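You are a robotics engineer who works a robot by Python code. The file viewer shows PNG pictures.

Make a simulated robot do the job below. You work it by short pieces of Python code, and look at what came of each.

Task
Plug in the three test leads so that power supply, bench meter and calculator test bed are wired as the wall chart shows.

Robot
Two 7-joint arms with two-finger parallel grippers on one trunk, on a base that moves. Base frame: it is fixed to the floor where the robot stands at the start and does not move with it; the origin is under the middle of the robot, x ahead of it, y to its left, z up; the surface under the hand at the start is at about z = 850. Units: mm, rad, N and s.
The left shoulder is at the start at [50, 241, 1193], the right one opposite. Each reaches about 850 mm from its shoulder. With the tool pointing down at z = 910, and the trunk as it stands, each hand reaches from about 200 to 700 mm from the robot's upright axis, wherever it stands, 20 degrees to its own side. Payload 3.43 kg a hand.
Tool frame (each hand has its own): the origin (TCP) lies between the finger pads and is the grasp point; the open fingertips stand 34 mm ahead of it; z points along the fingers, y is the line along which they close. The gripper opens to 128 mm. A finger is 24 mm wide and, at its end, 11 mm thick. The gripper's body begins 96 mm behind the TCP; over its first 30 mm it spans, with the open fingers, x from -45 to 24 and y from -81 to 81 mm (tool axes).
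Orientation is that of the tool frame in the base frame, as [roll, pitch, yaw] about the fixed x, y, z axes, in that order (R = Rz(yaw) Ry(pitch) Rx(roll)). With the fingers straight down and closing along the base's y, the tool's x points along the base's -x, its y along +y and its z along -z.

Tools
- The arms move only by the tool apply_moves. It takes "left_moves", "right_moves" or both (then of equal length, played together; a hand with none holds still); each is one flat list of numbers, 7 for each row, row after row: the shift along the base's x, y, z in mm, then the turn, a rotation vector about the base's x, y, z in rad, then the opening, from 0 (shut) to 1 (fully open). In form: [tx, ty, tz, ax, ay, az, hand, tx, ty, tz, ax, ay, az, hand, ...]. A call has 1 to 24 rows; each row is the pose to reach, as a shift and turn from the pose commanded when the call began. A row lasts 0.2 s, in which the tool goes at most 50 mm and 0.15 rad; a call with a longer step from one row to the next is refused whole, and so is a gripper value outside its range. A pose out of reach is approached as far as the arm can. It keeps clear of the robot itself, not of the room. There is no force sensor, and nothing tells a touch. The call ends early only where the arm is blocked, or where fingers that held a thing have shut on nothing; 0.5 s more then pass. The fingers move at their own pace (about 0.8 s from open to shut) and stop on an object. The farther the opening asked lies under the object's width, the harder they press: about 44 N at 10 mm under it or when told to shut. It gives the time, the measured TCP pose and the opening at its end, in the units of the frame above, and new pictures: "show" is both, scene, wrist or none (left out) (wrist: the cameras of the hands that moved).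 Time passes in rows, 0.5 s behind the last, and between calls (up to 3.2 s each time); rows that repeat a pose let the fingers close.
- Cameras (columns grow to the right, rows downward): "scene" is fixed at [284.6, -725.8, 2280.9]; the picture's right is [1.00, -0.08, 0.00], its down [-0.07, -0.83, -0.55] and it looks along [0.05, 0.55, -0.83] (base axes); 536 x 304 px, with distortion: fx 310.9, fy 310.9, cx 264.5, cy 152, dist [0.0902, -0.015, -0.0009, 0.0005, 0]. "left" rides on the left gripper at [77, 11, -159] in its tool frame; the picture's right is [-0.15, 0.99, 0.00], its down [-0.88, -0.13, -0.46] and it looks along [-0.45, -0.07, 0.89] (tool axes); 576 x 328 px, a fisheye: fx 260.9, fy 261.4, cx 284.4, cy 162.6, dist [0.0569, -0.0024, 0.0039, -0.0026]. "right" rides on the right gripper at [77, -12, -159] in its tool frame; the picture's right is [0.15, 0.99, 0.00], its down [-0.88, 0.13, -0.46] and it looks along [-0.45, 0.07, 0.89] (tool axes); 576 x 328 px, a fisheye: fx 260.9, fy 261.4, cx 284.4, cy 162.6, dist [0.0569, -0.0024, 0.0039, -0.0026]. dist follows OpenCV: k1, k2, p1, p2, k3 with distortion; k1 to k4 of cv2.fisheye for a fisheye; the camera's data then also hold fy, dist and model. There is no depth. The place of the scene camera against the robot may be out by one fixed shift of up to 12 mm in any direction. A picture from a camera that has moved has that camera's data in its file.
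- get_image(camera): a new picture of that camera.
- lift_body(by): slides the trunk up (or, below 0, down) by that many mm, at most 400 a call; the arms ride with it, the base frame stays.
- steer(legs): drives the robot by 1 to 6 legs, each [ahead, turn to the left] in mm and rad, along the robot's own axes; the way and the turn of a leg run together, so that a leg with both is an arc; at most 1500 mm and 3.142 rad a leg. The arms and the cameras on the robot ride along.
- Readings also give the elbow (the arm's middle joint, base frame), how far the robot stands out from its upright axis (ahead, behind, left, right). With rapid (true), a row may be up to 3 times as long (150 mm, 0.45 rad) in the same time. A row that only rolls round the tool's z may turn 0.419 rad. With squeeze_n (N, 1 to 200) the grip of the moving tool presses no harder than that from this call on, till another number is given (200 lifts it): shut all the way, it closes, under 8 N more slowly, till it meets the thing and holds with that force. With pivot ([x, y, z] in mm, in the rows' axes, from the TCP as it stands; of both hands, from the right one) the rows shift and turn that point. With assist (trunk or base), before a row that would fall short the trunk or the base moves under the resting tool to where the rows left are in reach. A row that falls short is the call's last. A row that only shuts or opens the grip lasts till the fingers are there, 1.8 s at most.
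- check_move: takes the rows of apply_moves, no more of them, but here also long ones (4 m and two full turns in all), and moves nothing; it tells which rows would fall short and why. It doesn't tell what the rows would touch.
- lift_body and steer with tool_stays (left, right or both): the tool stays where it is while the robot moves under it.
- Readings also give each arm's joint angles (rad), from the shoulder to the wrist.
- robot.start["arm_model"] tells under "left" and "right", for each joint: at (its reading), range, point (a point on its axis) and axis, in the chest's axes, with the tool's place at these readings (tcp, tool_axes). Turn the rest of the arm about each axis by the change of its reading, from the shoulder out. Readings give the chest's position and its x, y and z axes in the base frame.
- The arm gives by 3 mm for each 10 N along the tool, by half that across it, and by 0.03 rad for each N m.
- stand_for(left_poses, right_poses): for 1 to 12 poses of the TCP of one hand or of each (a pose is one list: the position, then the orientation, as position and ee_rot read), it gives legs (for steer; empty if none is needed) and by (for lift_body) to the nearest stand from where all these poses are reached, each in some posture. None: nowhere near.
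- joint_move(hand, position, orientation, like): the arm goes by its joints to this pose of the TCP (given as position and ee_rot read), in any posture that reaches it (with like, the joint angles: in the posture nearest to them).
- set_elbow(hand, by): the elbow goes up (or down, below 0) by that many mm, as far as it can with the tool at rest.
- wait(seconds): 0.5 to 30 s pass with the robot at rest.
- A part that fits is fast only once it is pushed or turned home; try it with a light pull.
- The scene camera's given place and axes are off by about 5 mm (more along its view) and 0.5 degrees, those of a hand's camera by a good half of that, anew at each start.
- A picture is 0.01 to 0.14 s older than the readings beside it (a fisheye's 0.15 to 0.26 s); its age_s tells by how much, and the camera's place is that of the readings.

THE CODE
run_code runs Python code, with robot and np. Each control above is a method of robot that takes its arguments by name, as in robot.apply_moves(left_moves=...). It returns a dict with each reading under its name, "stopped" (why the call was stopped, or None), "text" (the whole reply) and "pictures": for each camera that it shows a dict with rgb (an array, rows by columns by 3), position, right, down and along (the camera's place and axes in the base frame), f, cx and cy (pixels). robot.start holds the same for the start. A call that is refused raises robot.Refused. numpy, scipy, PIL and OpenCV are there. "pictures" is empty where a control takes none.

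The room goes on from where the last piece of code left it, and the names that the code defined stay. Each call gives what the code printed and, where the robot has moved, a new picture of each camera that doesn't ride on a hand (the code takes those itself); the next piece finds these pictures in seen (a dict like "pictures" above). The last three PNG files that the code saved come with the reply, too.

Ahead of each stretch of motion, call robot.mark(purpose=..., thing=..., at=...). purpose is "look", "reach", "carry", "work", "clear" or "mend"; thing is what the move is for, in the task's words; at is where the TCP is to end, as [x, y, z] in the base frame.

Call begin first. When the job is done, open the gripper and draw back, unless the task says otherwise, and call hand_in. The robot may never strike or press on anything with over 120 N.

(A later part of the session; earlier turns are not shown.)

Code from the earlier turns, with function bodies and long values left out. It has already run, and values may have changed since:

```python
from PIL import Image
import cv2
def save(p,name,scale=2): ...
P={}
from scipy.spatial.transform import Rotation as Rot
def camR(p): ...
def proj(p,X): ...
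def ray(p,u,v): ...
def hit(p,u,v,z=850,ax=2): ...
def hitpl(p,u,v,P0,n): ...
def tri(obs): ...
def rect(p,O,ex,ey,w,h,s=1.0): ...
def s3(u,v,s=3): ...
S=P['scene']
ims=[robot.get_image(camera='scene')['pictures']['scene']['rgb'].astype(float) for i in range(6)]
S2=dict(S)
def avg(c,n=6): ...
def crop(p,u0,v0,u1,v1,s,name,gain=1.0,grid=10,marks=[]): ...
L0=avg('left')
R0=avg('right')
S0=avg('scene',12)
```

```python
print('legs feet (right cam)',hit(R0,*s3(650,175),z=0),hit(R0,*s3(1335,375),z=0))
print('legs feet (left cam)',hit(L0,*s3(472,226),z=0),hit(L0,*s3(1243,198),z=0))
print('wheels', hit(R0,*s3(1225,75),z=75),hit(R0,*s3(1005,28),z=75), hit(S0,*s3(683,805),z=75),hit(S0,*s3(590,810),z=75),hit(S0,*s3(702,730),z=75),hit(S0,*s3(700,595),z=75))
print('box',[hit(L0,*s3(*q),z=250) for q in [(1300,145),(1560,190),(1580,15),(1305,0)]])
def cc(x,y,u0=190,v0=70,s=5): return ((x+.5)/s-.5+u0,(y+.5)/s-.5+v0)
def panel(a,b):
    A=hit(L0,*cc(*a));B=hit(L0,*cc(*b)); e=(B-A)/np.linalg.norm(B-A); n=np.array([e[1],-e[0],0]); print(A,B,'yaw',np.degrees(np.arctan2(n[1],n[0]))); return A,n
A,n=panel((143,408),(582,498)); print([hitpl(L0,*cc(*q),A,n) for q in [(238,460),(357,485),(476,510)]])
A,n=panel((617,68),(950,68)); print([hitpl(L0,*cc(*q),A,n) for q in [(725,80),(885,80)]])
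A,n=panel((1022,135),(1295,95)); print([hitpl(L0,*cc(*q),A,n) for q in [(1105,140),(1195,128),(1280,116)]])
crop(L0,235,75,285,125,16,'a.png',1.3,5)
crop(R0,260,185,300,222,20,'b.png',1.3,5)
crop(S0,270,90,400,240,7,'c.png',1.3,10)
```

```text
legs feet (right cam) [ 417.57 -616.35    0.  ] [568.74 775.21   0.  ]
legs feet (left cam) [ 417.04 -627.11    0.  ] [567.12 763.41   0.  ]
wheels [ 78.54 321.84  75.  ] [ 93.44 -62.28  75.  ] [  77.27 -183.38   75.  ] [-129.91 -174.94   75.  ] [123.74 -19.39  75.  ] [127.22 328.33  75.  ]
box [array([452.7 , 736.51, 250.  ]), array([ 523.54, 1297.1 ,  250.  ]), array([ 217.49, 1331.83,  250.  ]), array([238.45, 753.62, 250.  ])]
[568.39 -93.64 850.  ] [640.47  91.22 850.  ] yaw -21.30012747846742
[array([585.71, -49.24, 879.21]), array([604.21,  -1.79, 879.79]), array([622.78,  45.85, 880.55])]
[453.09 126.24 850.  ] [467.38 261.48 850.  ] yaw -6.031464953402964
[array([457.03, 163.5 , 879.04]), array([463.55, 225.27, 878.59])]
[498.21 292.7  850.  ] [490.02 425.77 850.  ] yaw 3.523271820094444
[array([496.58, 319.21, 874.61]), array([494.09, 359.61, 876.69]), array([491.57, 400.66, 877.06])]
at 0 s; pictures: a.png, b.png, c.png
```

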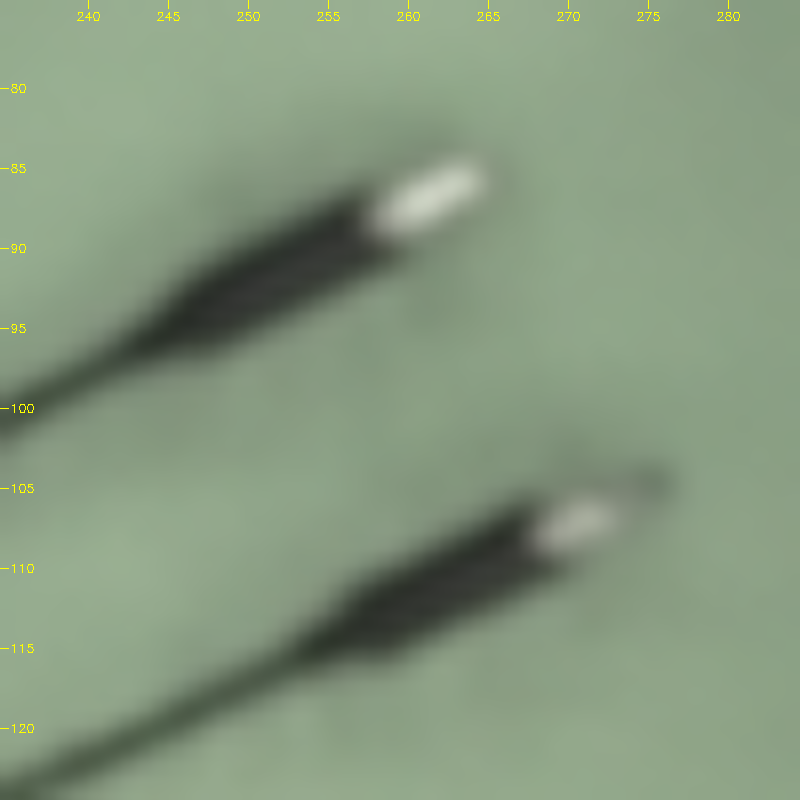

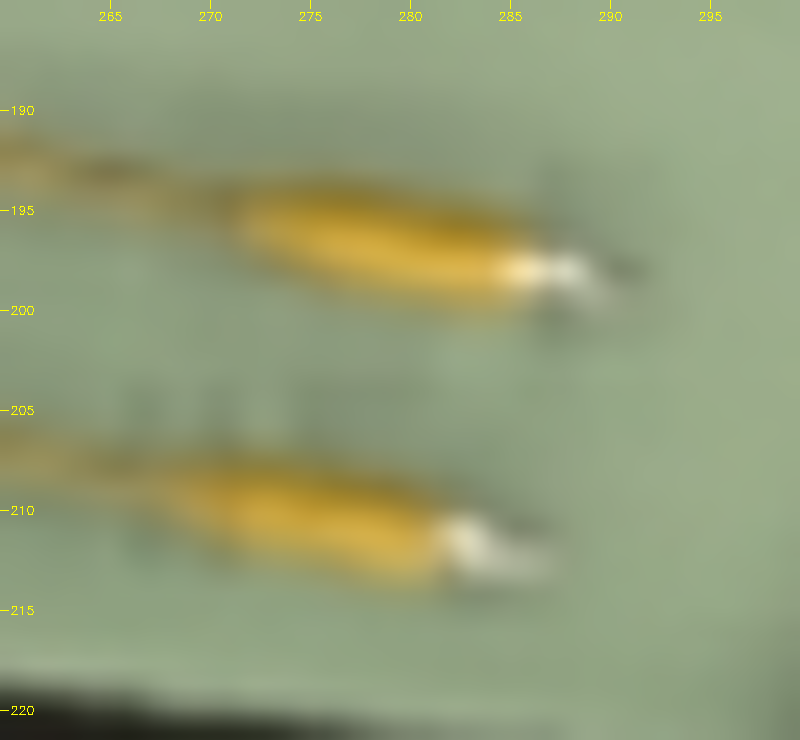

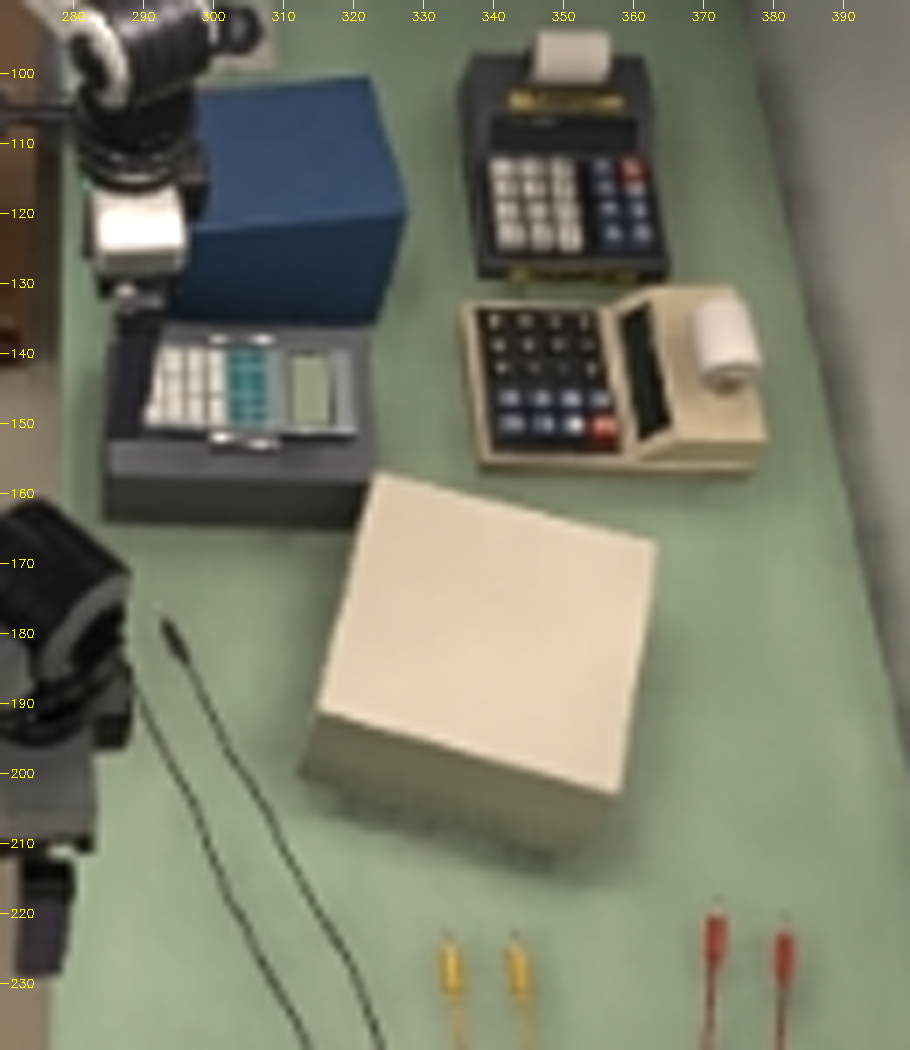

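```python
from scipy.optimize import least_squares
AM=robot.start['arm_model']
def fk(side,q):
    m=AM[side]; Rm=np.eye(3); t=np.zeros(3); pts=[]
    for i in range(7):
        a=np.array(m['axis'][i]); a=a/np.linalg.norm(a); p=np.array(m['point'][i])
        pts.append(Rm@p+t)
        Ri=Rot.from_rotvec(a*(q[i]-m['at'][i])).as_matrix(); ti=p-Ri@p
        t=Rm@ti+t; Rm=Rm@Ri
    return Rm@np.array(m['tcp'])+t, Rm@np.array(m['tool_axes']).T, np.array(pts)
def Rz(a): return Rot.from_euler('z',a,degrees=True).as_matrix()
def Rt(psi,th):
    t=np.radians(th); d=Rz(psi)[:,0]; Z=np.array([0,0,1.])
    z=np.sin(t)*d-np.cos(t)*Z; x=-np.cos(t)*d-np.sin(t)*Z
    return np.array([x,np.cross(z,x),z]).T
def ik(side,p,Rm,q0,stand,w=0.02):
    m=AM[side]; lo,hi=np.array(m['range']).T
    B=Rz(stand[2]); c=np.array([stand[0],stand[1],stand[3]])
    pl=B.T@(p-c); Rl=B.T@Rm
    def f(q):
        a,b,_=fk(side,q)
        return np.r_[(a-pl)/100,Rot.from_matrix(b@Rl.T).as_rotvec()*3,w*(q-q0)]
    s=least_squares(f,np.clip(q0,lo+.06,hi-.06),bounds=(lo+.05,hi-.05),max_nfev=40)
    a,b,pts=fk(side,s.x)
    return s.x,np.linalg.norm(a-pl),pts@B.T+c
TH=25
T={'k1':([448,10,885],110),'bed-':([430,165,910],-6),'k2':([492,22,885],108),'ps-':([470,318,910],3.5),'y1':([640,-240,885],85),'com':([560,-40,910],-21),'y2':([686,-244,885],85),'bed+':([435,227,910],-6),'r1':([822,-232,885],73),'mA':([578,8,910],-21),'r2':([865,-248,885],73),'ps+':([465,399,910],3.5)}
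for stand in [(120,0,45,1194),(150,0,45,1194),(150,0,45,1120),(170,20,40,1194)]:
    print(stand); q=np.array(AM['right']['at'])
    for k,(p,psi) in T.items():
        q,e,pts=ik('right',np.array(p,float),Rt(psi,TH),q,stand)
        print(k,q,round(e,1),'elbow',pts[3].round(),'reach',np.linalg.norm(pts[5]-pts[1]).round())
poses=[list(map(float,p))+list(Rot.from_matrix(Rt(psi,TH)).as_euler('xyz')) for p,psi in T.values()]
print(robot.stand_for(right_poses=poses)['text'])
```

```text
(120, 0, 45, 1194)
k1 [-0.42  1.84 -0.23  2.46  1.41 -0.53 -0.28] 33.1 elbow [ 573. -313. 1256.] reach 241.0
bed- [ 1.38  0.31 -1.66  2.18  1.17 -1.96  2.74] 0.1 elbow [ 588.   20. 1134.] reach 318.0
k2 [ 1.27  1.63 -1.73  2.46  1.36 -0.85 -0.29] 8.8 elbow [ 546. -354. 1190.] reach 241.0
ps- [ 1.35  0.11 -1.54  1.6   0.99 -1.83  2.16] 0.0 elbow [ 549.   70. 1126.] reach 455.0
y1 [ 1.86  2.37 -1.94  1.93  1.71 -1.3  -1.15] 0.1 elbow [ 349. -438. 1126.] reach 380.0
com [ 1.4   1.21 -1.74  2.46  1.05 -1.77  2.44] 24.0 elbow [ 615. -247. 1169.] reach 241.0
y2 [ 2.01  2.26 -1.99  1.76  1.69 -1.38 -1.18] 0.1 elbow [ 389. -427. 1108.] reach 419.0
bed+ [ 1.43  0.2  -1.67  1.93  1.18 -1.88  2.61] 0.1 elbow [ 570.   51. 1148.] reach 379.0
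r1 [ 1.92  1.81 -2.11  1.28  1.95 -1.14 -1.13] 0.1 elbow [ 506. -387. 1165.] reach 514.0
mA [ 1.59  1.1  -1.9   2.43  1.08 -1.72  2.52] 0.1 elbow [ 627. -213. 1191.] reach 249.0
r2 [ 1.74  1.62 -2.1   0.97  2.22 -1.13 -1.34] 0.2 elbow [ 548. -353. 1184.] reach 559.0
ps+ [ 1.89 -0.33 -2.31  1.15  1.85 -1.18  2.07] 0.1 elbow [ 442.  142. 1271.] reach 534.0
(150, 0, 45, 1194)
k1 [-0.99  1.59  0.4   2.46  1.35 -0.77 -0.31] 49.2 elbow [ 590. -340. 1185.] reach 241.0
bed- [-1.1   2.52  1.04  2.46  1.4  -1.29  2.67] 90.7 elbow [ 643.  -86. 1303.] reach 241.0
k2 [-1.1   1.55  0.6   2.46  1.34 -0.85 -0.27] 25.4 elbow [ 583. -347. 1181.] reach 241.0
ps- [-1.1   2.52  1.03  2.2   1.36 -1.1   2.27] 140.2 elbow [ 643.  -86. 1303.] reach 312.0
y1 [-1.1   0.62  1.2   2.03  1.59 -1.48 -1.14] 0.1 elbow [ 343. -423. 1078.] reach 356.0
com [ 1.07  1.09 -1.41  2.46  1.02 -1.96  2.49] 36.4 elbow [ 645. -223. 1120.] reach 241.0
y2 [ 0.42  2.17 -1.46  1.87 -0.25  0.6   1.24] 0.0 elbow [ 500. -368. 1340.] reach 395.0
bed+ [ 1.37  0.12 -1.63  1.93  1.16 -1.96  2.67] 0.1 elbow [ 583.   67. 1130.] reach 380.0
r1 [ 1.94  1.93 -2.07  1.43  1.85 -1.16 -1.06] 0.1 elbow [ 507. -403. 1151.] reach 487.0
mA [ 1.52  1.02 -1.85  2.46  1.11 -1.78  2.62] 6.2 elbow [ 662. -188. 1180.] reach 241.0
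r2 [ 2.02  1.79 -2.2   1.16  1.97 -1.18 -1.2 ] 0.2 elbow [ 544. -380. 1161.] reach 532.0
ps+ [ 1.84 -0.33 -2.2   1.16  1.74 -1.28  2.14] 0.0 elbow [ 472.  146. 1258.] reach 533.0
(150, 0, 45, 1120)
k1 [-0.73  1.53  0.59  2.46  1.75 -1.14 -0.38] 63.6 elbow [ 583. -346. 1108.] reach 241.0
bed- [-1.1   2.52  1.29  2.44  1.59 -1.48  2.63] 73.6 elbow [ 641.  -85. 1234.] reach 247.0
k2 [-1.1   1.51  1.    2.46  1.7  -1.13 -0.33] 38.0 elbow [ 578. -352. 1109.] reach 241.0
ps- [-1.1   2.52  1.21  2.17  1.47 -1.26  2.22] 121.6 elbow [ 641.  -85. 1232.] reach 320.0
y1 [-1.1   0.67  1.43  2.08  1.71 -1.67 -1.03] 0.1 elbow [ 357. -427. 1013.] reach 344.0
com [-1.1   2.08  1.1   2.46  1.52 -1.75  2.52] 42.8 elbow [ 649. -211. 1188.] reach 241.0
y2 [-0.97  0.79  1.37  1.92  1.65 -1.73 -1.05] 0.1 elbow [ 403. -418. 1000.] reach 384.0
bed+ [-1.1   2.52  1.27  2.33  1.57 -1.41  2.52] 97.3 elbow [ 641.  -85. 1233.] reach 278.0
r1 [-1.04  1.18  1.23  1.48  1.71 -1.45 -0.95] 0.1 elbow [ 504. -402. 1063.] reach 478.0
mA [-1.1   2.17  1.09  2.46  1.47 -1.7   2.59] 12.5 elbow [ 652. -187. 1197.] reach 241.0
r2 [-0.87  1.3   1.08  1.22  1.73 -1.47 -1.08] 0.1 elbow [ 539. -381. 1070.] reach 524.0
ps+ [-1.1   2.52  1.2   2.09  1.46 -1.15  2.14] 169.3 elbow [ 641.  -85. 1232.] reach 340.0
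(170, 20, 40, 1194)
k1 [-1.1   1.74  0.45  2.46  1.35 -0.67 -0.29] 53.6 elbow [ 607. -325. 1206.] reach 241.0
bed- [-1.1   2.52  1.07  2.46  1.44 -1.26  2.58] 105.1 elbow [ 653. -108. 1304.] reach 241.0
k2 [-0.74  2.42 -0.09  2.46  0.2  -0.07  1.17] 30.0 elbow [ 627. -182. 1351.] reach 241.0
ps- [-1.1   2.52  1.06  2.27  1.34 -1.07  2.26] 156.3 elbow [ 653. -108. 1304.] reach 294.0
y1 [-1.1   0.68  1.16  2.05  1.6  -1.47 -1.15] 0.1 elbow [ 343. -422. 1083.] reach 352.0
com [ 1.17  0.99 -1.54  2.46  1.04 -1.96  2.53] 40.4 elbow [ 655. -212. 1122.] reach 241.0
y2 [ 0.4   2.15 -1.38  1.89 -0.35  0.61  1.3 ] 0.0 elbow [ 495. -376. 1336.] reach 390.0
bed+ [ 1.37  0.02 -1.66  1.94  1.17 -1.96  2.7 ] 0.1 elbow [ 588.   73. 1132.] reach 378.0
r1 [ 1.85  1.85 -2.06  1.46  1.91 -1.11 -1.07] 0.1 elbow [ 510. -405. 1166.] reach 481.0
mA [ 1.45  0.92 -1.78  2.46  1.1  -1.83  2.63] 10.1 elbow [ 669. -183. 1166.] reach 241.0
r2 [ 1.79  1.69 -2.08  1.2   2.08 -1.11 -1.23] 0.1 elbow [ 549. -381. 1180.] reach 526.0
ps+ [ 1.71 -0.35 -1.99  1.17  1.51 -1.43  2.17] 0.0 elbow [ 500.  144. 1226.] reach 530.0
legs: None
by: None
at 0 s; pictures: scene
```

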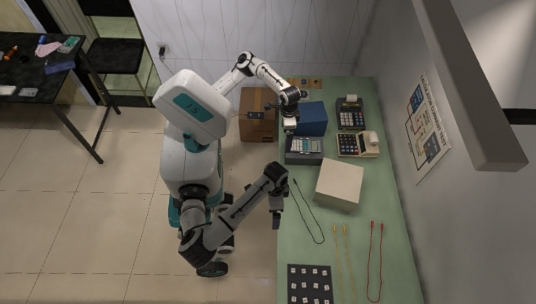

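```python
st=robot.start
def pose(r,side='right'): return np.array(r[side+'_position'],float),Rot.from_euler('xyz',r[side+'_ee_rot']).as_matrix()
p0,Rr0=pose(st)
def toolcam(p,side='right'):
    q=dict(p); sg=1 if side=='right' else -1
    q['position']=np.array([77,-11.5*sg,-159.]); q['right']=np.array([0.145*sg,0.9894,0]); q['down']=np.array([-0.8806,0.1285*sg,-0.456]); q['along']=np.array([-0.4512,0.0663*sg,0.89]); return q
Tc=toolcam(R0)
ims=[]
for y in (-64,64):
    a=rect(Tc,[40,y,-100],[0,0,1],[-1,0,0],150,80,7); a=np.clip(a*1.8,0,255).astype(np.uint8)
    for x in (-12,0,12): cv2.line(a,(0,(40-x)*7),(1050,(40-x)*7),(255,255,0),1)
    for z in (0,34): cv2.line(a,((100+z)*7,0),((100+z)*7,560),(255,255,0),1)
    ims.append(a)
Image.fromarray(np.vstack(ims)).save('a.png')
crop(R0,380,125,550,235,9,'b.png',1.7,10)
crop(L0,385,75,505,135,12,'c.png',2,10)
```

```text
at 0 s; pictures: a.png, b.png, c.png
```

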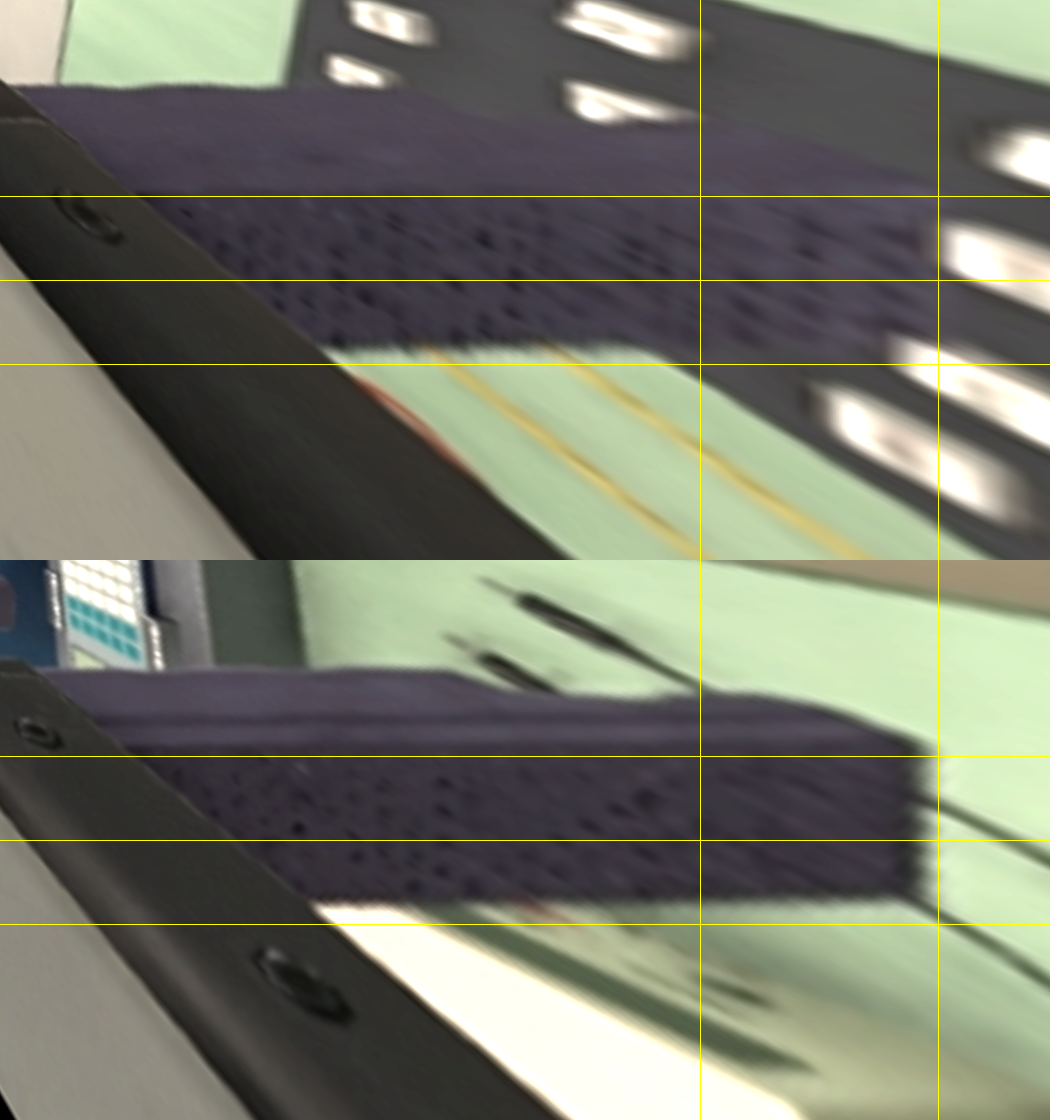

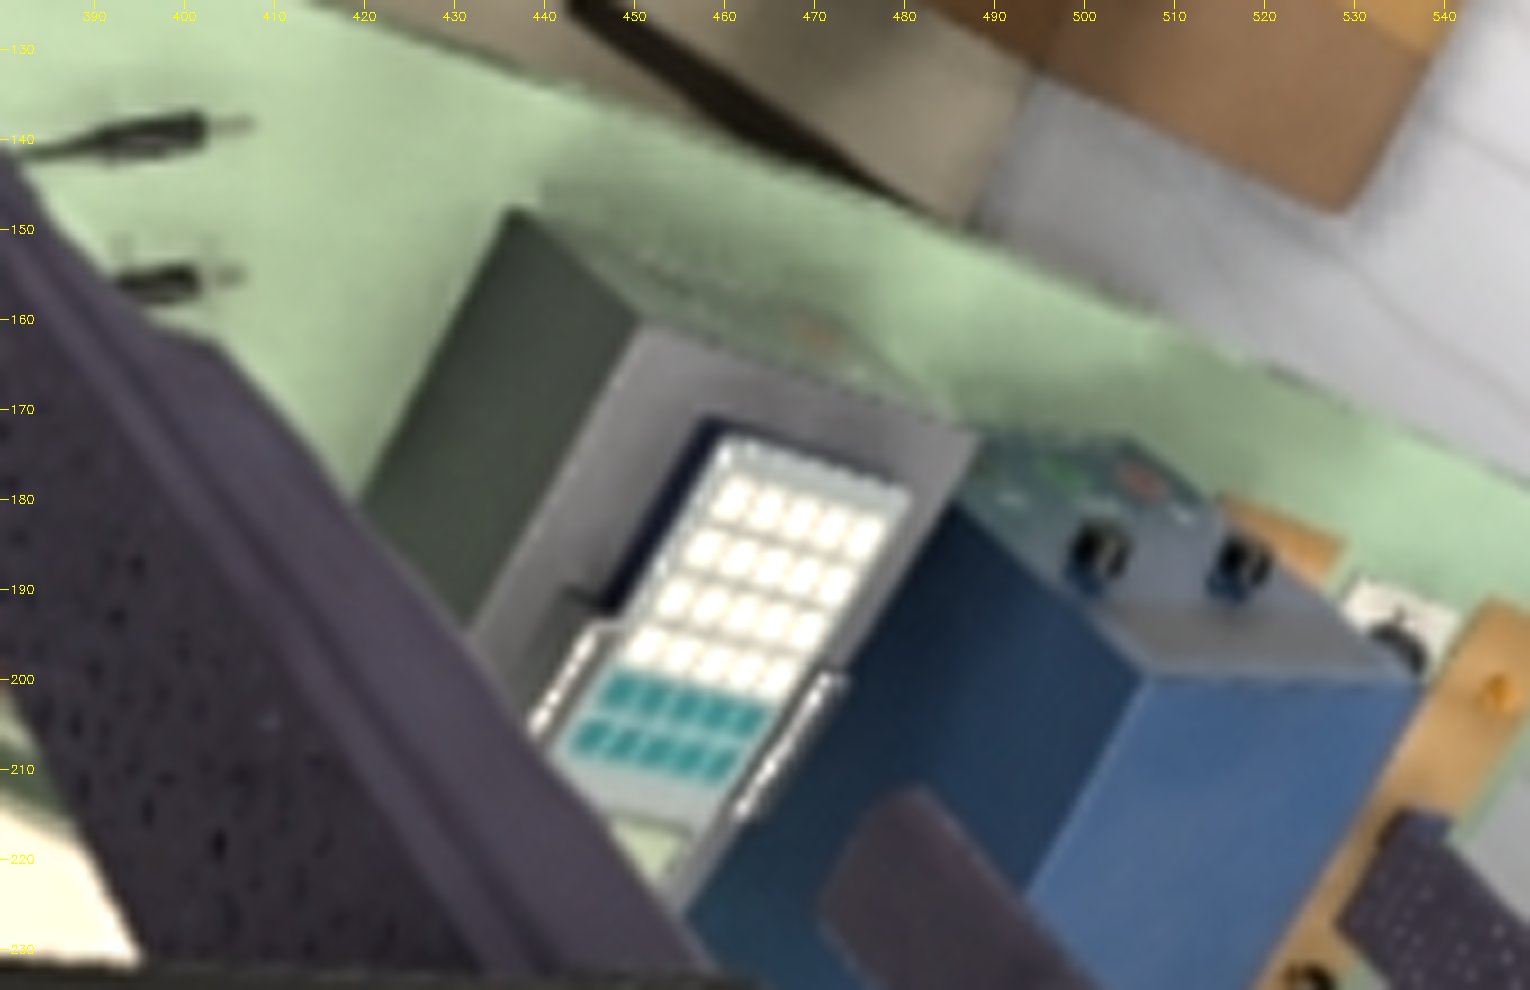

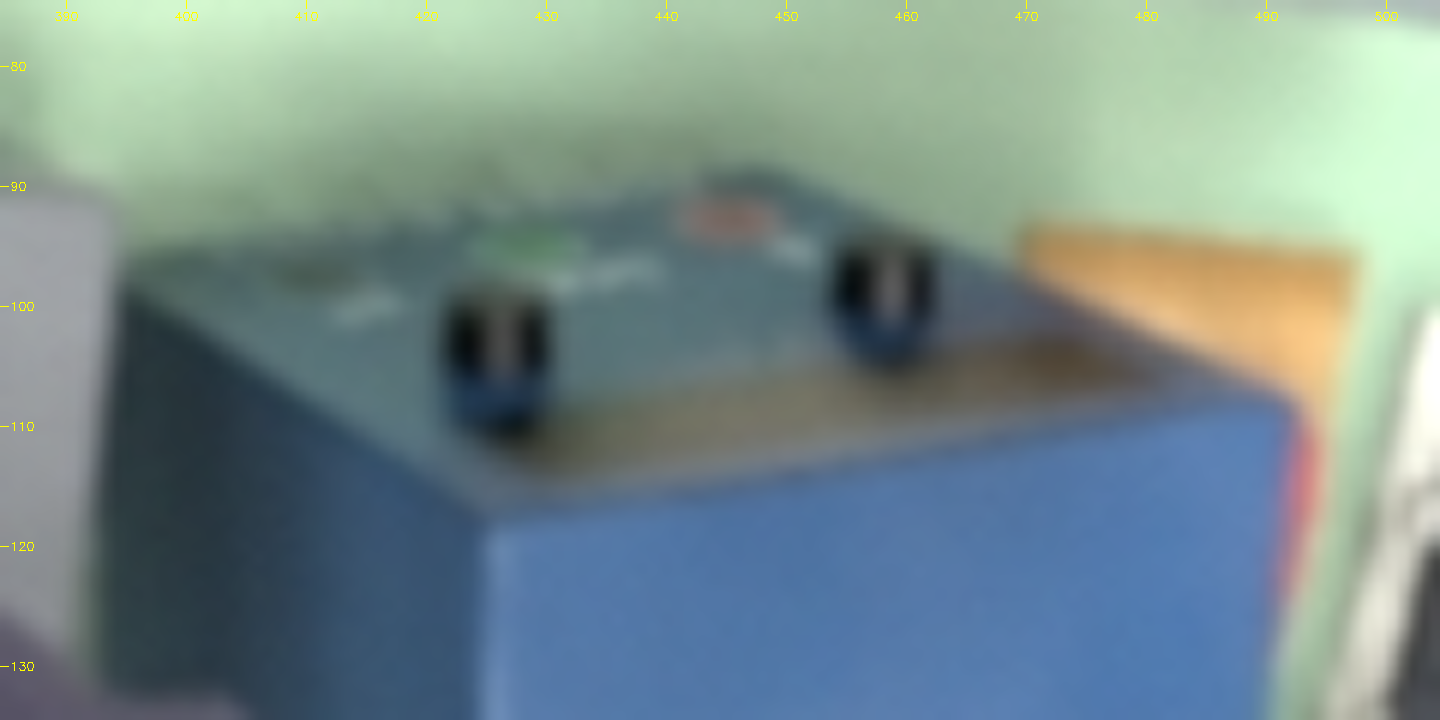

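```python
print(tri([(L0,264.7,85.5),(R0,407.7,138.3)]),tri([(L0,276.3,104.5),(R0,406.6,155)]),tri([(L0,313,83.2),(R0,436.5,147.5)]))
print('knob',tri([(L0,426,102),(R0,501.8,185.5)]),'ps top',tri([(L0,425,117.5),(R0,507,199.5)]),'ps+',tri([(L0,445.3,92.7),(R0,506.3,178)]),'bed+',tri([(L0,366.6,85.6),(R0,470,162)]))
print('plug fronts',tri([(L0,258,88.6),(R0,402.3,138.8)]),tri([(L0,268.4,108),(R0,401.6,155.6)]))
TH=22
def chk(stand,seq,side='right'):
    B=Rz(stand[2]); c=np.array([stand[0],stand[1],0]); p0,R0_=pose(st,side); rows=[]
    for p,Rm in seq:
        pl=B.T@(np.array(p)-c); Rl=B.T@Rm
        rows+=list(pl-p0)+list(Rot.from_matrix(Rl@R0_.T).as_rotvec())+[0.3]
    print(robot.check_move(**{side+'_moves':[float(x) for x in rows]})['text'])
A_=(73,16,25);B_=(155,54,25)
chk(A_,[(T[k][0],Rt(T[k][1],TH)) for k in ['k1','bed-','k2','ps-','y1','com']])
chk(A_,[(T[k][0],Rt(T[k][1],TH)) for k in ['y1','com','y2','bed+']])
chk(B_,[(T[k][0],Rt(T[k][1],TH)) for k in ['r1','mA','r2','ps+']])
chk(A_,[([380,441,1080],Rt(-10,55)),([398,441,958],Rt(-20,75))],'left')
for stand,ks in [(A_,['k1','bed-','k2','ps-','y1','com','y2','bed+']),(B_,['r1','mA','r2','ps+'])]:
    for k in ks:
        p,psi=T[k]
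        q,e,pts=ik('right',np.array(p,float),Rt(psi,TH),np.array(AM['right']['at']),stand+(1194,))
        print(k,q,round(e,1),'elbow',pts[3].round(),'reach',np.linalg.norm(pts[5]-pts[1]).round())
```

```text
(array([438.64,  34.04, 860.68]), [array([ 0.1, -2. ]), array([-0.6,  1.5])]) (array([481.3 ,  49.66, 855.76]), [array([ 0.1, -1.5]), array([-0.5,  1.2])]) (array([449.05, 126.4 , 855.01]), [array([ 0.1, -1.6]), array([-0.5,  1.1])])
knob (array([486.9 , 320.47, 937.28]), [array([ 0.2, -1.3]), array([-0.4,  0.8])]) ps top (array([492.9 , 286.18, 997.83]), [array([ 0.2, -1.6]), array([-0.4,  1. ])]) ps+ (array([487.63, 397.18, 881.66]), [array([ 0.2, -1.2]), array([-0.4,  0.7])]) bed+ (array([459.34, 223.7 , 885.42]), [array([ 0.2, -1.4]), array([-0.5,  1. ])])
plug fronts (array([442.28,  20.38, 861.11]), [array([ 0.1, -2.1]), array([-0.7,  1.6])]) (array([483.77,  33.72, 860.99]), [array([ 0.1, -2. ]), array([-0.6,  1.5])])
right hand would fall short: row 2, 3, 4, 5 (row 2: joint 1, 2 at its end (1 is at the shoulder); short by 91.0 mm and 1.152 rad; another posture of the arm reaches the last pose; with assist the robot looks for a place from which the rows are in reach)
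every row is in reach
right hand would fall short: row 3, 4 (row 3: joint 1, 5 at its end (1 is at the shoulder); short by 11.0 mm and 0.052 rad; no clear posture reaches the last pose from here; it does with the tool turned by [0.227, 0.105, 0.07] rad about the base axes; with assist the robot looks for a place from which the rows are in reach)
left hand would fall short: row 2 (row 2: the arm can't take that pose from this posture; short by 39.0 mm and 0.122 rad; another posture of the arm reaches the last pose; with assist the robot looks for a place from which the rows are in reach)
k1 [-1.08  2.22  0.64  2.27  1.61 -0.62 -0.35] 0.0 elbow [ 486. -322. 1272.] reach 294.0
bed- [-1.1   2.52  1.04  2.33  1.34 -1.1   2.23] 113.3 elbow [ 507. -233. 1303.] reach 278.0
k2 [-1.1   2.27  0.67  2.12  1.79 -0.62 -0.5 ] 0.0 elbow [ 492. -308. 1274.] reach 334.0
ps- [-1.1   2.52  1.06  2.16  1.35 -0.88  1.92] 200.7 elbow [ 506. -233. 1303.] reach 322.0
y1 [-0.13  1.42 -0.    1.63  1.75 -1.24 -1.06] 0.1 elbow [ 362. -453. 1145.] reach 447.0
com [-1.07  2.46  0.74  2.18  1.28 -1.19  2.29] 0.0 elbow [ 503. -253. 1301.] reach 317.0
y2 [-1.01  1.8   0.58  1.41  2.18 -1.01 -1.28] 0.1 elbow [ 416. -421. 1222.] reach 491.0
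bed+ [-1.1   2.52  1.06  2.27  1.36 -1.03  2.17] 150.6 elbow [ 506. -233. 1303.] reach 294.0
r1 [ 0.53  1.11 -0.28  1.17  1.43 -1.49 -1.08] 0.1 elbow [ 499. -356. 1082.] reach 531.0
mA [-1.1   2.52  0.81  2.35  1.26 -1.27  2.51] 3.6 elbow [ 590. -197. 1299.] reach 272.0
r2 [ 0.83  0.99 -0.39  0.81  1.31 -1.54 -1.27] 0.2 elbow [ 539. -315. 1089.] reach 576.0
ps+ [-1.1   2.52  1.11  2.27  1.35 -0.87  2.02] 245.4 elbow [ 588. -194. 1304.] reach 295.0
at 0 s; pictures: scene
```

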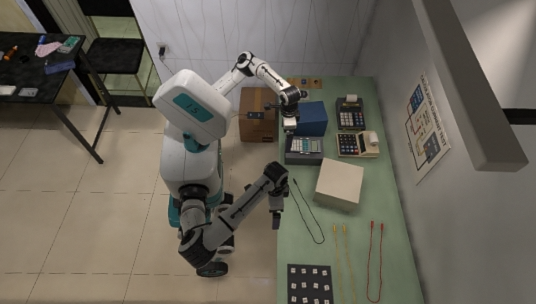

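```python
qn=np.array([2.0,0.6,-2.0,1.8,1.6,-1.3,1.0])
for stand,ks in [(A_,['k1','bed-','k2','ps-','y1','com','y2','bed+']),(B_,['r1','mA','r2','ps+'])]:
    for k in ks:
        p,psi=T[k]
        qq=qn.copy(); qq[6]=-0.8 if psi>50 else 2.2
        q,e,pts=ik('right',np.array(p,float),Rt(psi,TH),qq,stand+(1194,))
        print(k,q,round(e,1),'elbow',pts[3].round(),'reach',np.linalg.norm(pts[5]-pts[1]).round())
q1,e,pts=ik('right',np.array([455,-20,1060.]),Rt(75,20),np.array([2.0,0.7,-2.1,2.0,1.6,-1.3,0.3]),A_+(1194,));print(q1,e,pts[3])
q0=np.array(AM['right']['at'])
for s in np.linspace(0,1,9):
    a,b,_=fk('right',q0+(q1-q0)*s); print((Rz(25)@a+[73,16,1194]).round(),Rz(25)@b[:,2])
for tgt,psi,th in [([398,441,958],-20,75),([410,450,950],-15,68),([430,480,950],-15,68)]:
    q=np.array(AM['left']['at']); 
    for s in np.linspace(0,1,11):
        q,e,pts=ik('left',np.array([437,266,1202.])*(1-s)+np.array(tgt)*s,Rt(25*(1-s)+psi*s,th*s),q,A_+(1194,))
        if s>0.55: print(round(s,1),q,round(e,1),pts[3].round())
```

```text
k1 [ 1.74  1.08 -2.12  2.27  1.51 -0.85 -0.35] 0.0 elbow [ 478. -354. 1211.] reach 294.0
bed- [ 1.85  0.03 -2.02  1.93  1.42 -1.35  2.44] 0.0 elbow [ 489.  -46. 1271.] reach 382.0
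k2 [ 1.74  1.03 -2.09  2.12  1.62 -0.85 -0.45] 0.0 elbow [ 487. -340. 1214.] reach 334.0
ps- [ 1.74 -0.29 -2.    1.22  1.52 -1.29  1.91] 0.0 elbow [ 438.   37. 1234.] reach 524.0
y1 [ 1.85  1.56 -2.14  1.63  1.91 -1.08 -1.11] 0.0 elbow [ 372. -452. 1189.] reach 447.0
com [ 1.94  0.77 -2.24  2.18  1.23 -1.32  2.25] 0.0 elbow [ 508. -273. 1267.] reach 317.0
y2 [ 1.77  1.41 -2.1   1.41  2.04 -1.09 -1.22] 0.0 elbow [ 409. -428. 1197.] reach 491.0
bed+ [ 1.82 -0.12 -2.    1.66  1.49 -1.35  2.32] 0.0 elbow [ 468.   -6. 1261.] reach 441.0
r1 [ 1.67  1.31 -2.03  1.17  2.11 -1.07 -1.17] 0.0 elbow [ 515. -370. 1195.] reach 531.0
mA [ 1.92  0.68 -2.21  2.34  1.22 -1.39  2.49] 0.0 elbow [ 597. -206. 1269.] reach 274.0
r2 [ 1.51  1.15 -1.86  0.81  2.18 -1.19 -1.33] 0.1 elbow [ 548. -333. 1179.] reach 576.0
ps+ [ 1.36 -0.35 -1.57  1.23  1.   -1.67  1.93] 18.2 elbow [ 501.   88. 1134.] reach 521.0
[ 2.24  1.23 -1.9   2.45  1.83 -1.27  0.33] 0.014862610839080278 [ 431.44 -398.02 1264.59]
[ 503.  -81. 1233.] [ 0.  0. -1.]
[ 522. -150. 1224.] [ 0.08  0.08 -0.99]
[ 528. -191. 1196.] [ 0.11  0.19 -0.98]
[ 528. -196. 1157.] [ 0.11  0.31 -0.94]
[ 525. -166. 1122.] [ 0.08  0.41 -0.91]
[ 514. -117. 1099.] [ 0.04  0.47 -0.88]
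[ 494.  -66. 1086.] [ 0.01  0.48 -0.88]
[ 471.  -31. 1074.] [ 0.02  0.43 -0.9 ]
[ 455.  -20. 1060.] [ 0.09  0.33 -0.94]
0.6 [ 1.97  1.19 -1.89  2.39  1.11 -0.94  0.92] 0.0 [  11.  563. 1240.]
0.7 [ 1.86  1.35 -1.96  2.4   0.91 -0.69  0.81] 0.0 [ -33.  562. 1211.]
0.8 [ 1.75  1.46 -2.04  2.34  0.75 -0.39  0.73] 0.0 [ -66.  555. 1194.]
0.9 [ 1.43  1.51 -1.89  2.21  0.44 -0.06  0.86] 0.1 [ -79.  551. 1182.]
1.0 [ 1.25  1.47 -1.85  2.02  0.74  0.29  0.46] 0.0 [ -72.  553. 1173.]
0.6 [ 1.99  1.11 -1.89  2.33  1.18 -1.01  0.94] 0.0 [  32.  561. 1250.]
0.7 [ 1.89  1.26 -1.96  2.35  0.98 -0.8   0.86] 0.0 [  -8.  564. 1222.]
0.8 [ 1.78  1.38 -2.02  2.32  0.81 -0.54  0.79] 0.0 [ -41.  561. 1201.]
0.9 [ 1.65  1.44 -2.05  2.22  0.61 -0.24  0.79] 0.0 [ -61.  557. 1189.]
1.0 [ 1.09  1.46 -1.61  2.06  0.8   0.04  0.45] 0.2 [ -69.  553. 1168.]
0.6 [ 1.98  1.12 -1.89  2.26  1.21 -0.98  0.86] 0.0 [  31.  561. 1248.]
0.7 [ 1.88  1.26 -1.95  2.27  1.05 -0.76  0.77] 0.0 [  -6.  564. 1222.]
0.8 [ 1.78  1.36 -2.01  2.21  0.93 -0.49  0.66] 0.0 [ -34.  562. 1203.]
0.9 [ 1.71  1.4  -2.1   2.1   0.89 -0.18  0.54] 0.0 [ -47.  560. 1194.]
1.0 [ 1.66  1.37 -2.21  1.93  0.79  0.15  0.55] 0.0 [ -40.  561. 1189.]
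at 0 s; pictures: none, as the robot has not moved
```

```python
V={}  # views
def view(name,side='right',r=None,n=6):
    p=avg(side,n); p['rd']={k:v for k,v in (r or last).items() if k not in('pictures','text')}; p['side']=side; V[name]=p; return p
L0['rd']=st;L0['side']='left';R0['rd']=st;R0['side']='right';V['L0']=L0;V['R0']=R0
robot.mark(purpose='reach',thing='black test lead, first plug',at=[455,-25,1040])
last=robot.steer(legs=[[45,0.5]]); print(last['text'])
view('R1');view('L1','left')
save(V['R1'],'a.png',2);save(V['L1'],'b.png',2)
```

```text
clock: 1.9
left_position: [386.8, 286.4, 1202.7]
left_ee_rot: [3.141, -0.001, -2.63]
left_width: 128.0
left_joint angles: [2.222, 0.342, -1.693, 1.435, 2.166, -1.754, 1.11]
left_elbow: [135.0, 440.5, 1370.5]
right_position: [479.8, -53.9, 1231.8]
right_ee_rot: [3.14, -0.001, -2.63]
right_width: 127.9
right_joint angles: [-0.239, 2.344, 0.777, 1.817, 2.41, -1.716, 0.717]
right_elbow: [370.1, -323.6, 1408.6]
trunk travel left (down, up): [-365.0, 36.0]
robot x, y, heading: [48.5, 10.3, 0.515]
stands out: [479.0, 280.0, 390.0, 528.0]
chest position: [43.1, 10.4, 1192.5]
chest axes: [[0.8716, 0.4902, 0.0005], [-0.4902, 0.8716, 0.0006], [-0.0002, -0.0007, 1.0]]
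at 2 s; pictures: scene, a.png, b.png
```

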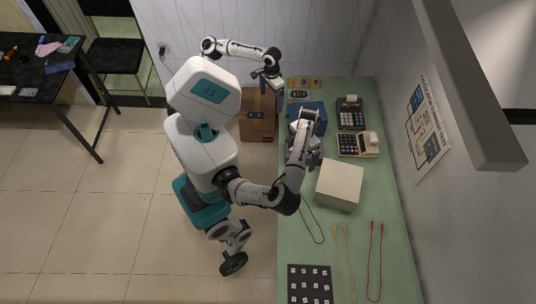

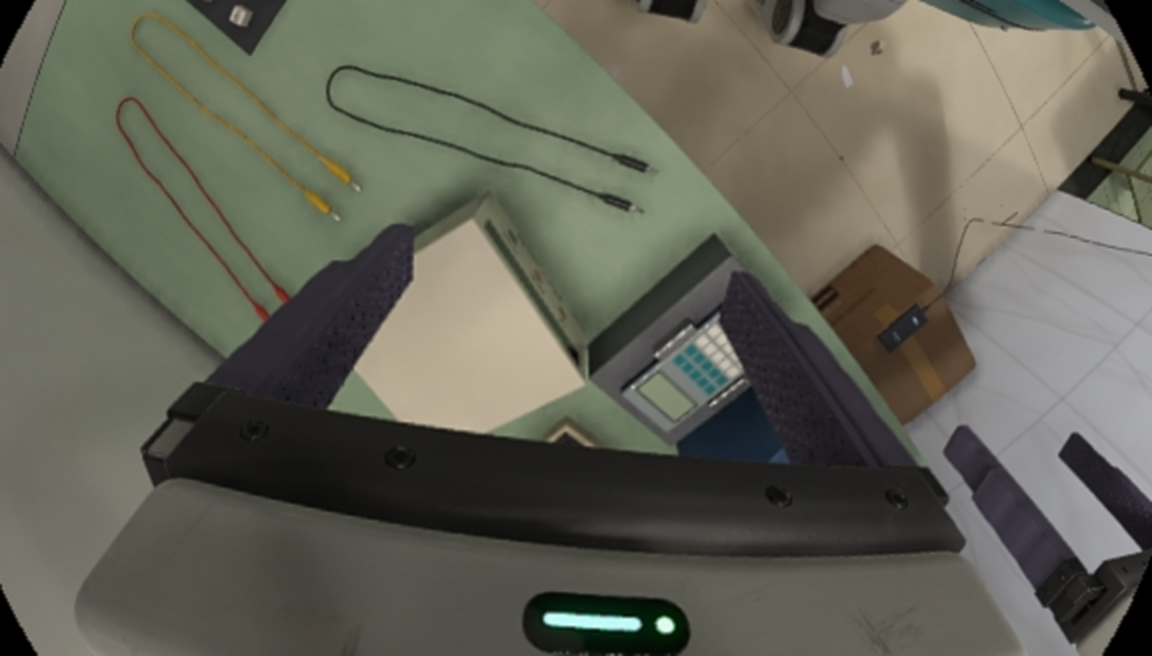

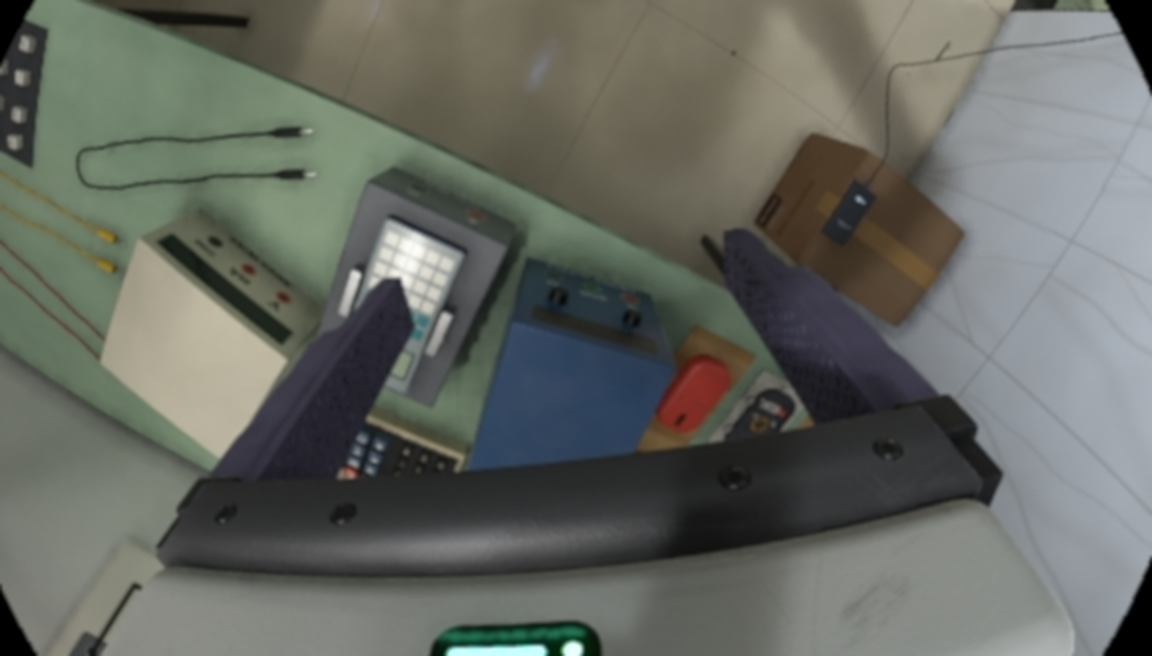

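```python
def stand_of(r): 
    c=r['chest position'];a=r['chest axes'][0]; return (c[0],c[1],np.degrees(np.arctan2(a[1],a[0])),c[2])
def eul(Rm): return [float(x) for x in Rot.from_matrix(Rm).as_euler('xyz')]
tp=np.array([458,-10,1040.]);tR=Rt(85,14)
q1,e,pts=ik('right',tp,tR,np.array([2.0,0.7,-2.1,2.0,1.6,-1.3,0.3]),stand_of(last));print(q1,e,pts[3])
last=robot.joint_move(hand='right',position=list(map(float,tp)),orientation=eul(tR),like=list(map(float,q1))); print(last['text'])
view('R2');save(V['R2'],'a.png',3)
```

```text
[ 2.19  1.2  -1.95  2.32  1.84 -1.33  0.11] 0.013297821603971471 [ 439.31 -367.03 1261.7 ]
clock: 7.2
left_position: [386.4, 286.2, 1202.3]
left_ee_rot: [3.141, -0.001, -2.628]
left_width: 128.0
left_joint angles: [2.232, 0.342, -1.709, 1.435, 2.176, -1.744, 1.103]
left_elbow: [134.0, 435.7, 1373.6]
right_position: [457.5, -10.3, 1041.4]
right_ee_rot: [3.141, 0.246, -1.654]
right_width: 127.9
right_joint angles: [2.236, 1.199, -2.002, 2.32, 1.85, -1.314, 0.096]
right_elbow: [432.4, -367.9, 1267.6]
trunk travel left (down, up): [-365.0, 36.0]
robot x, y, heading: [48.6, 10.4, 0.515]
stands out: [480.0, 280.0, 391.0, 589.0]
chest position: [43.9, 11.0, 1193.1]
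chest axes: [[0.8713, 0.4907, 0.0], [-0.4907, 0.8713, 0.0001], [0.0, -0.0001, 1.0]]
at 7 s; pictures: scene, a.png
```

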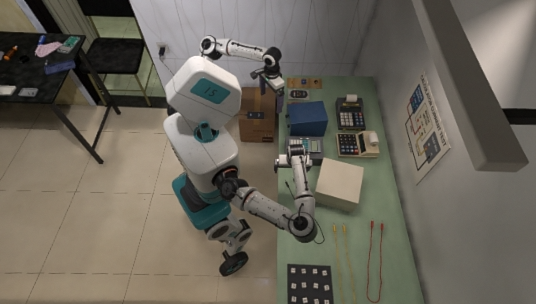

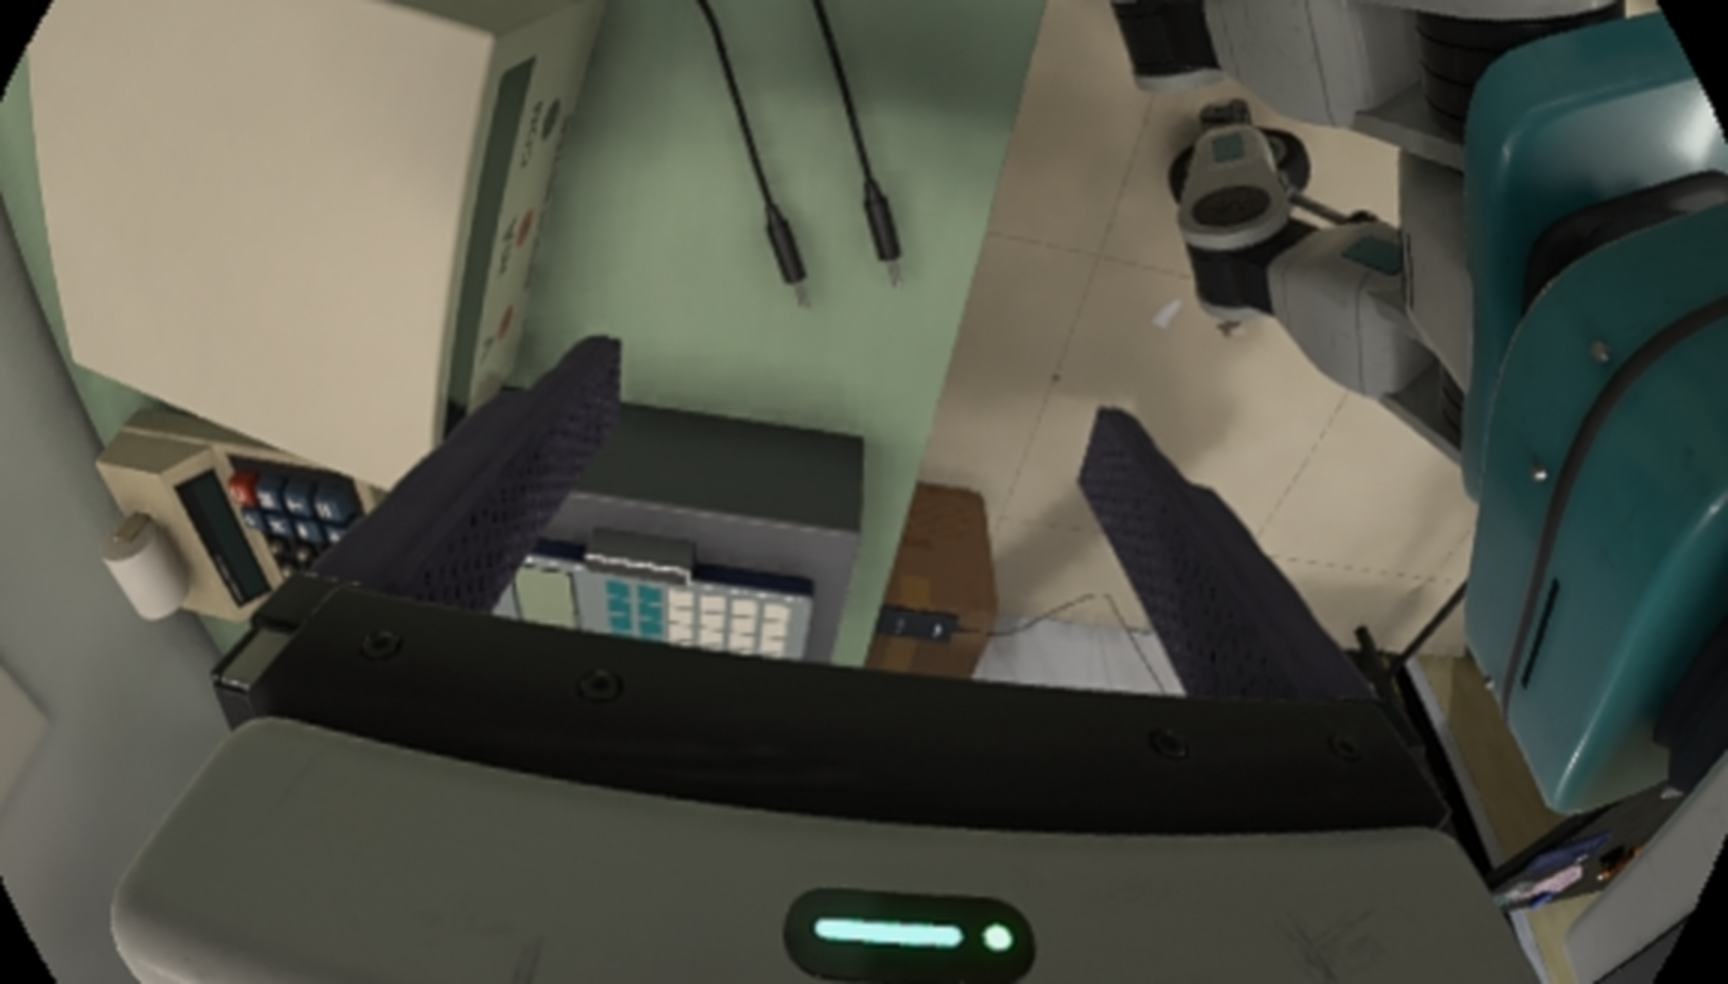

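```python
crop(V['R2'],245,50,310,110,16,'a.png',1.5,5)
crop(V['R1'],290,70,335,112,16,'b.png',1.5,5)
```

```text
at 7 s; pictures: a.png, b.png
```

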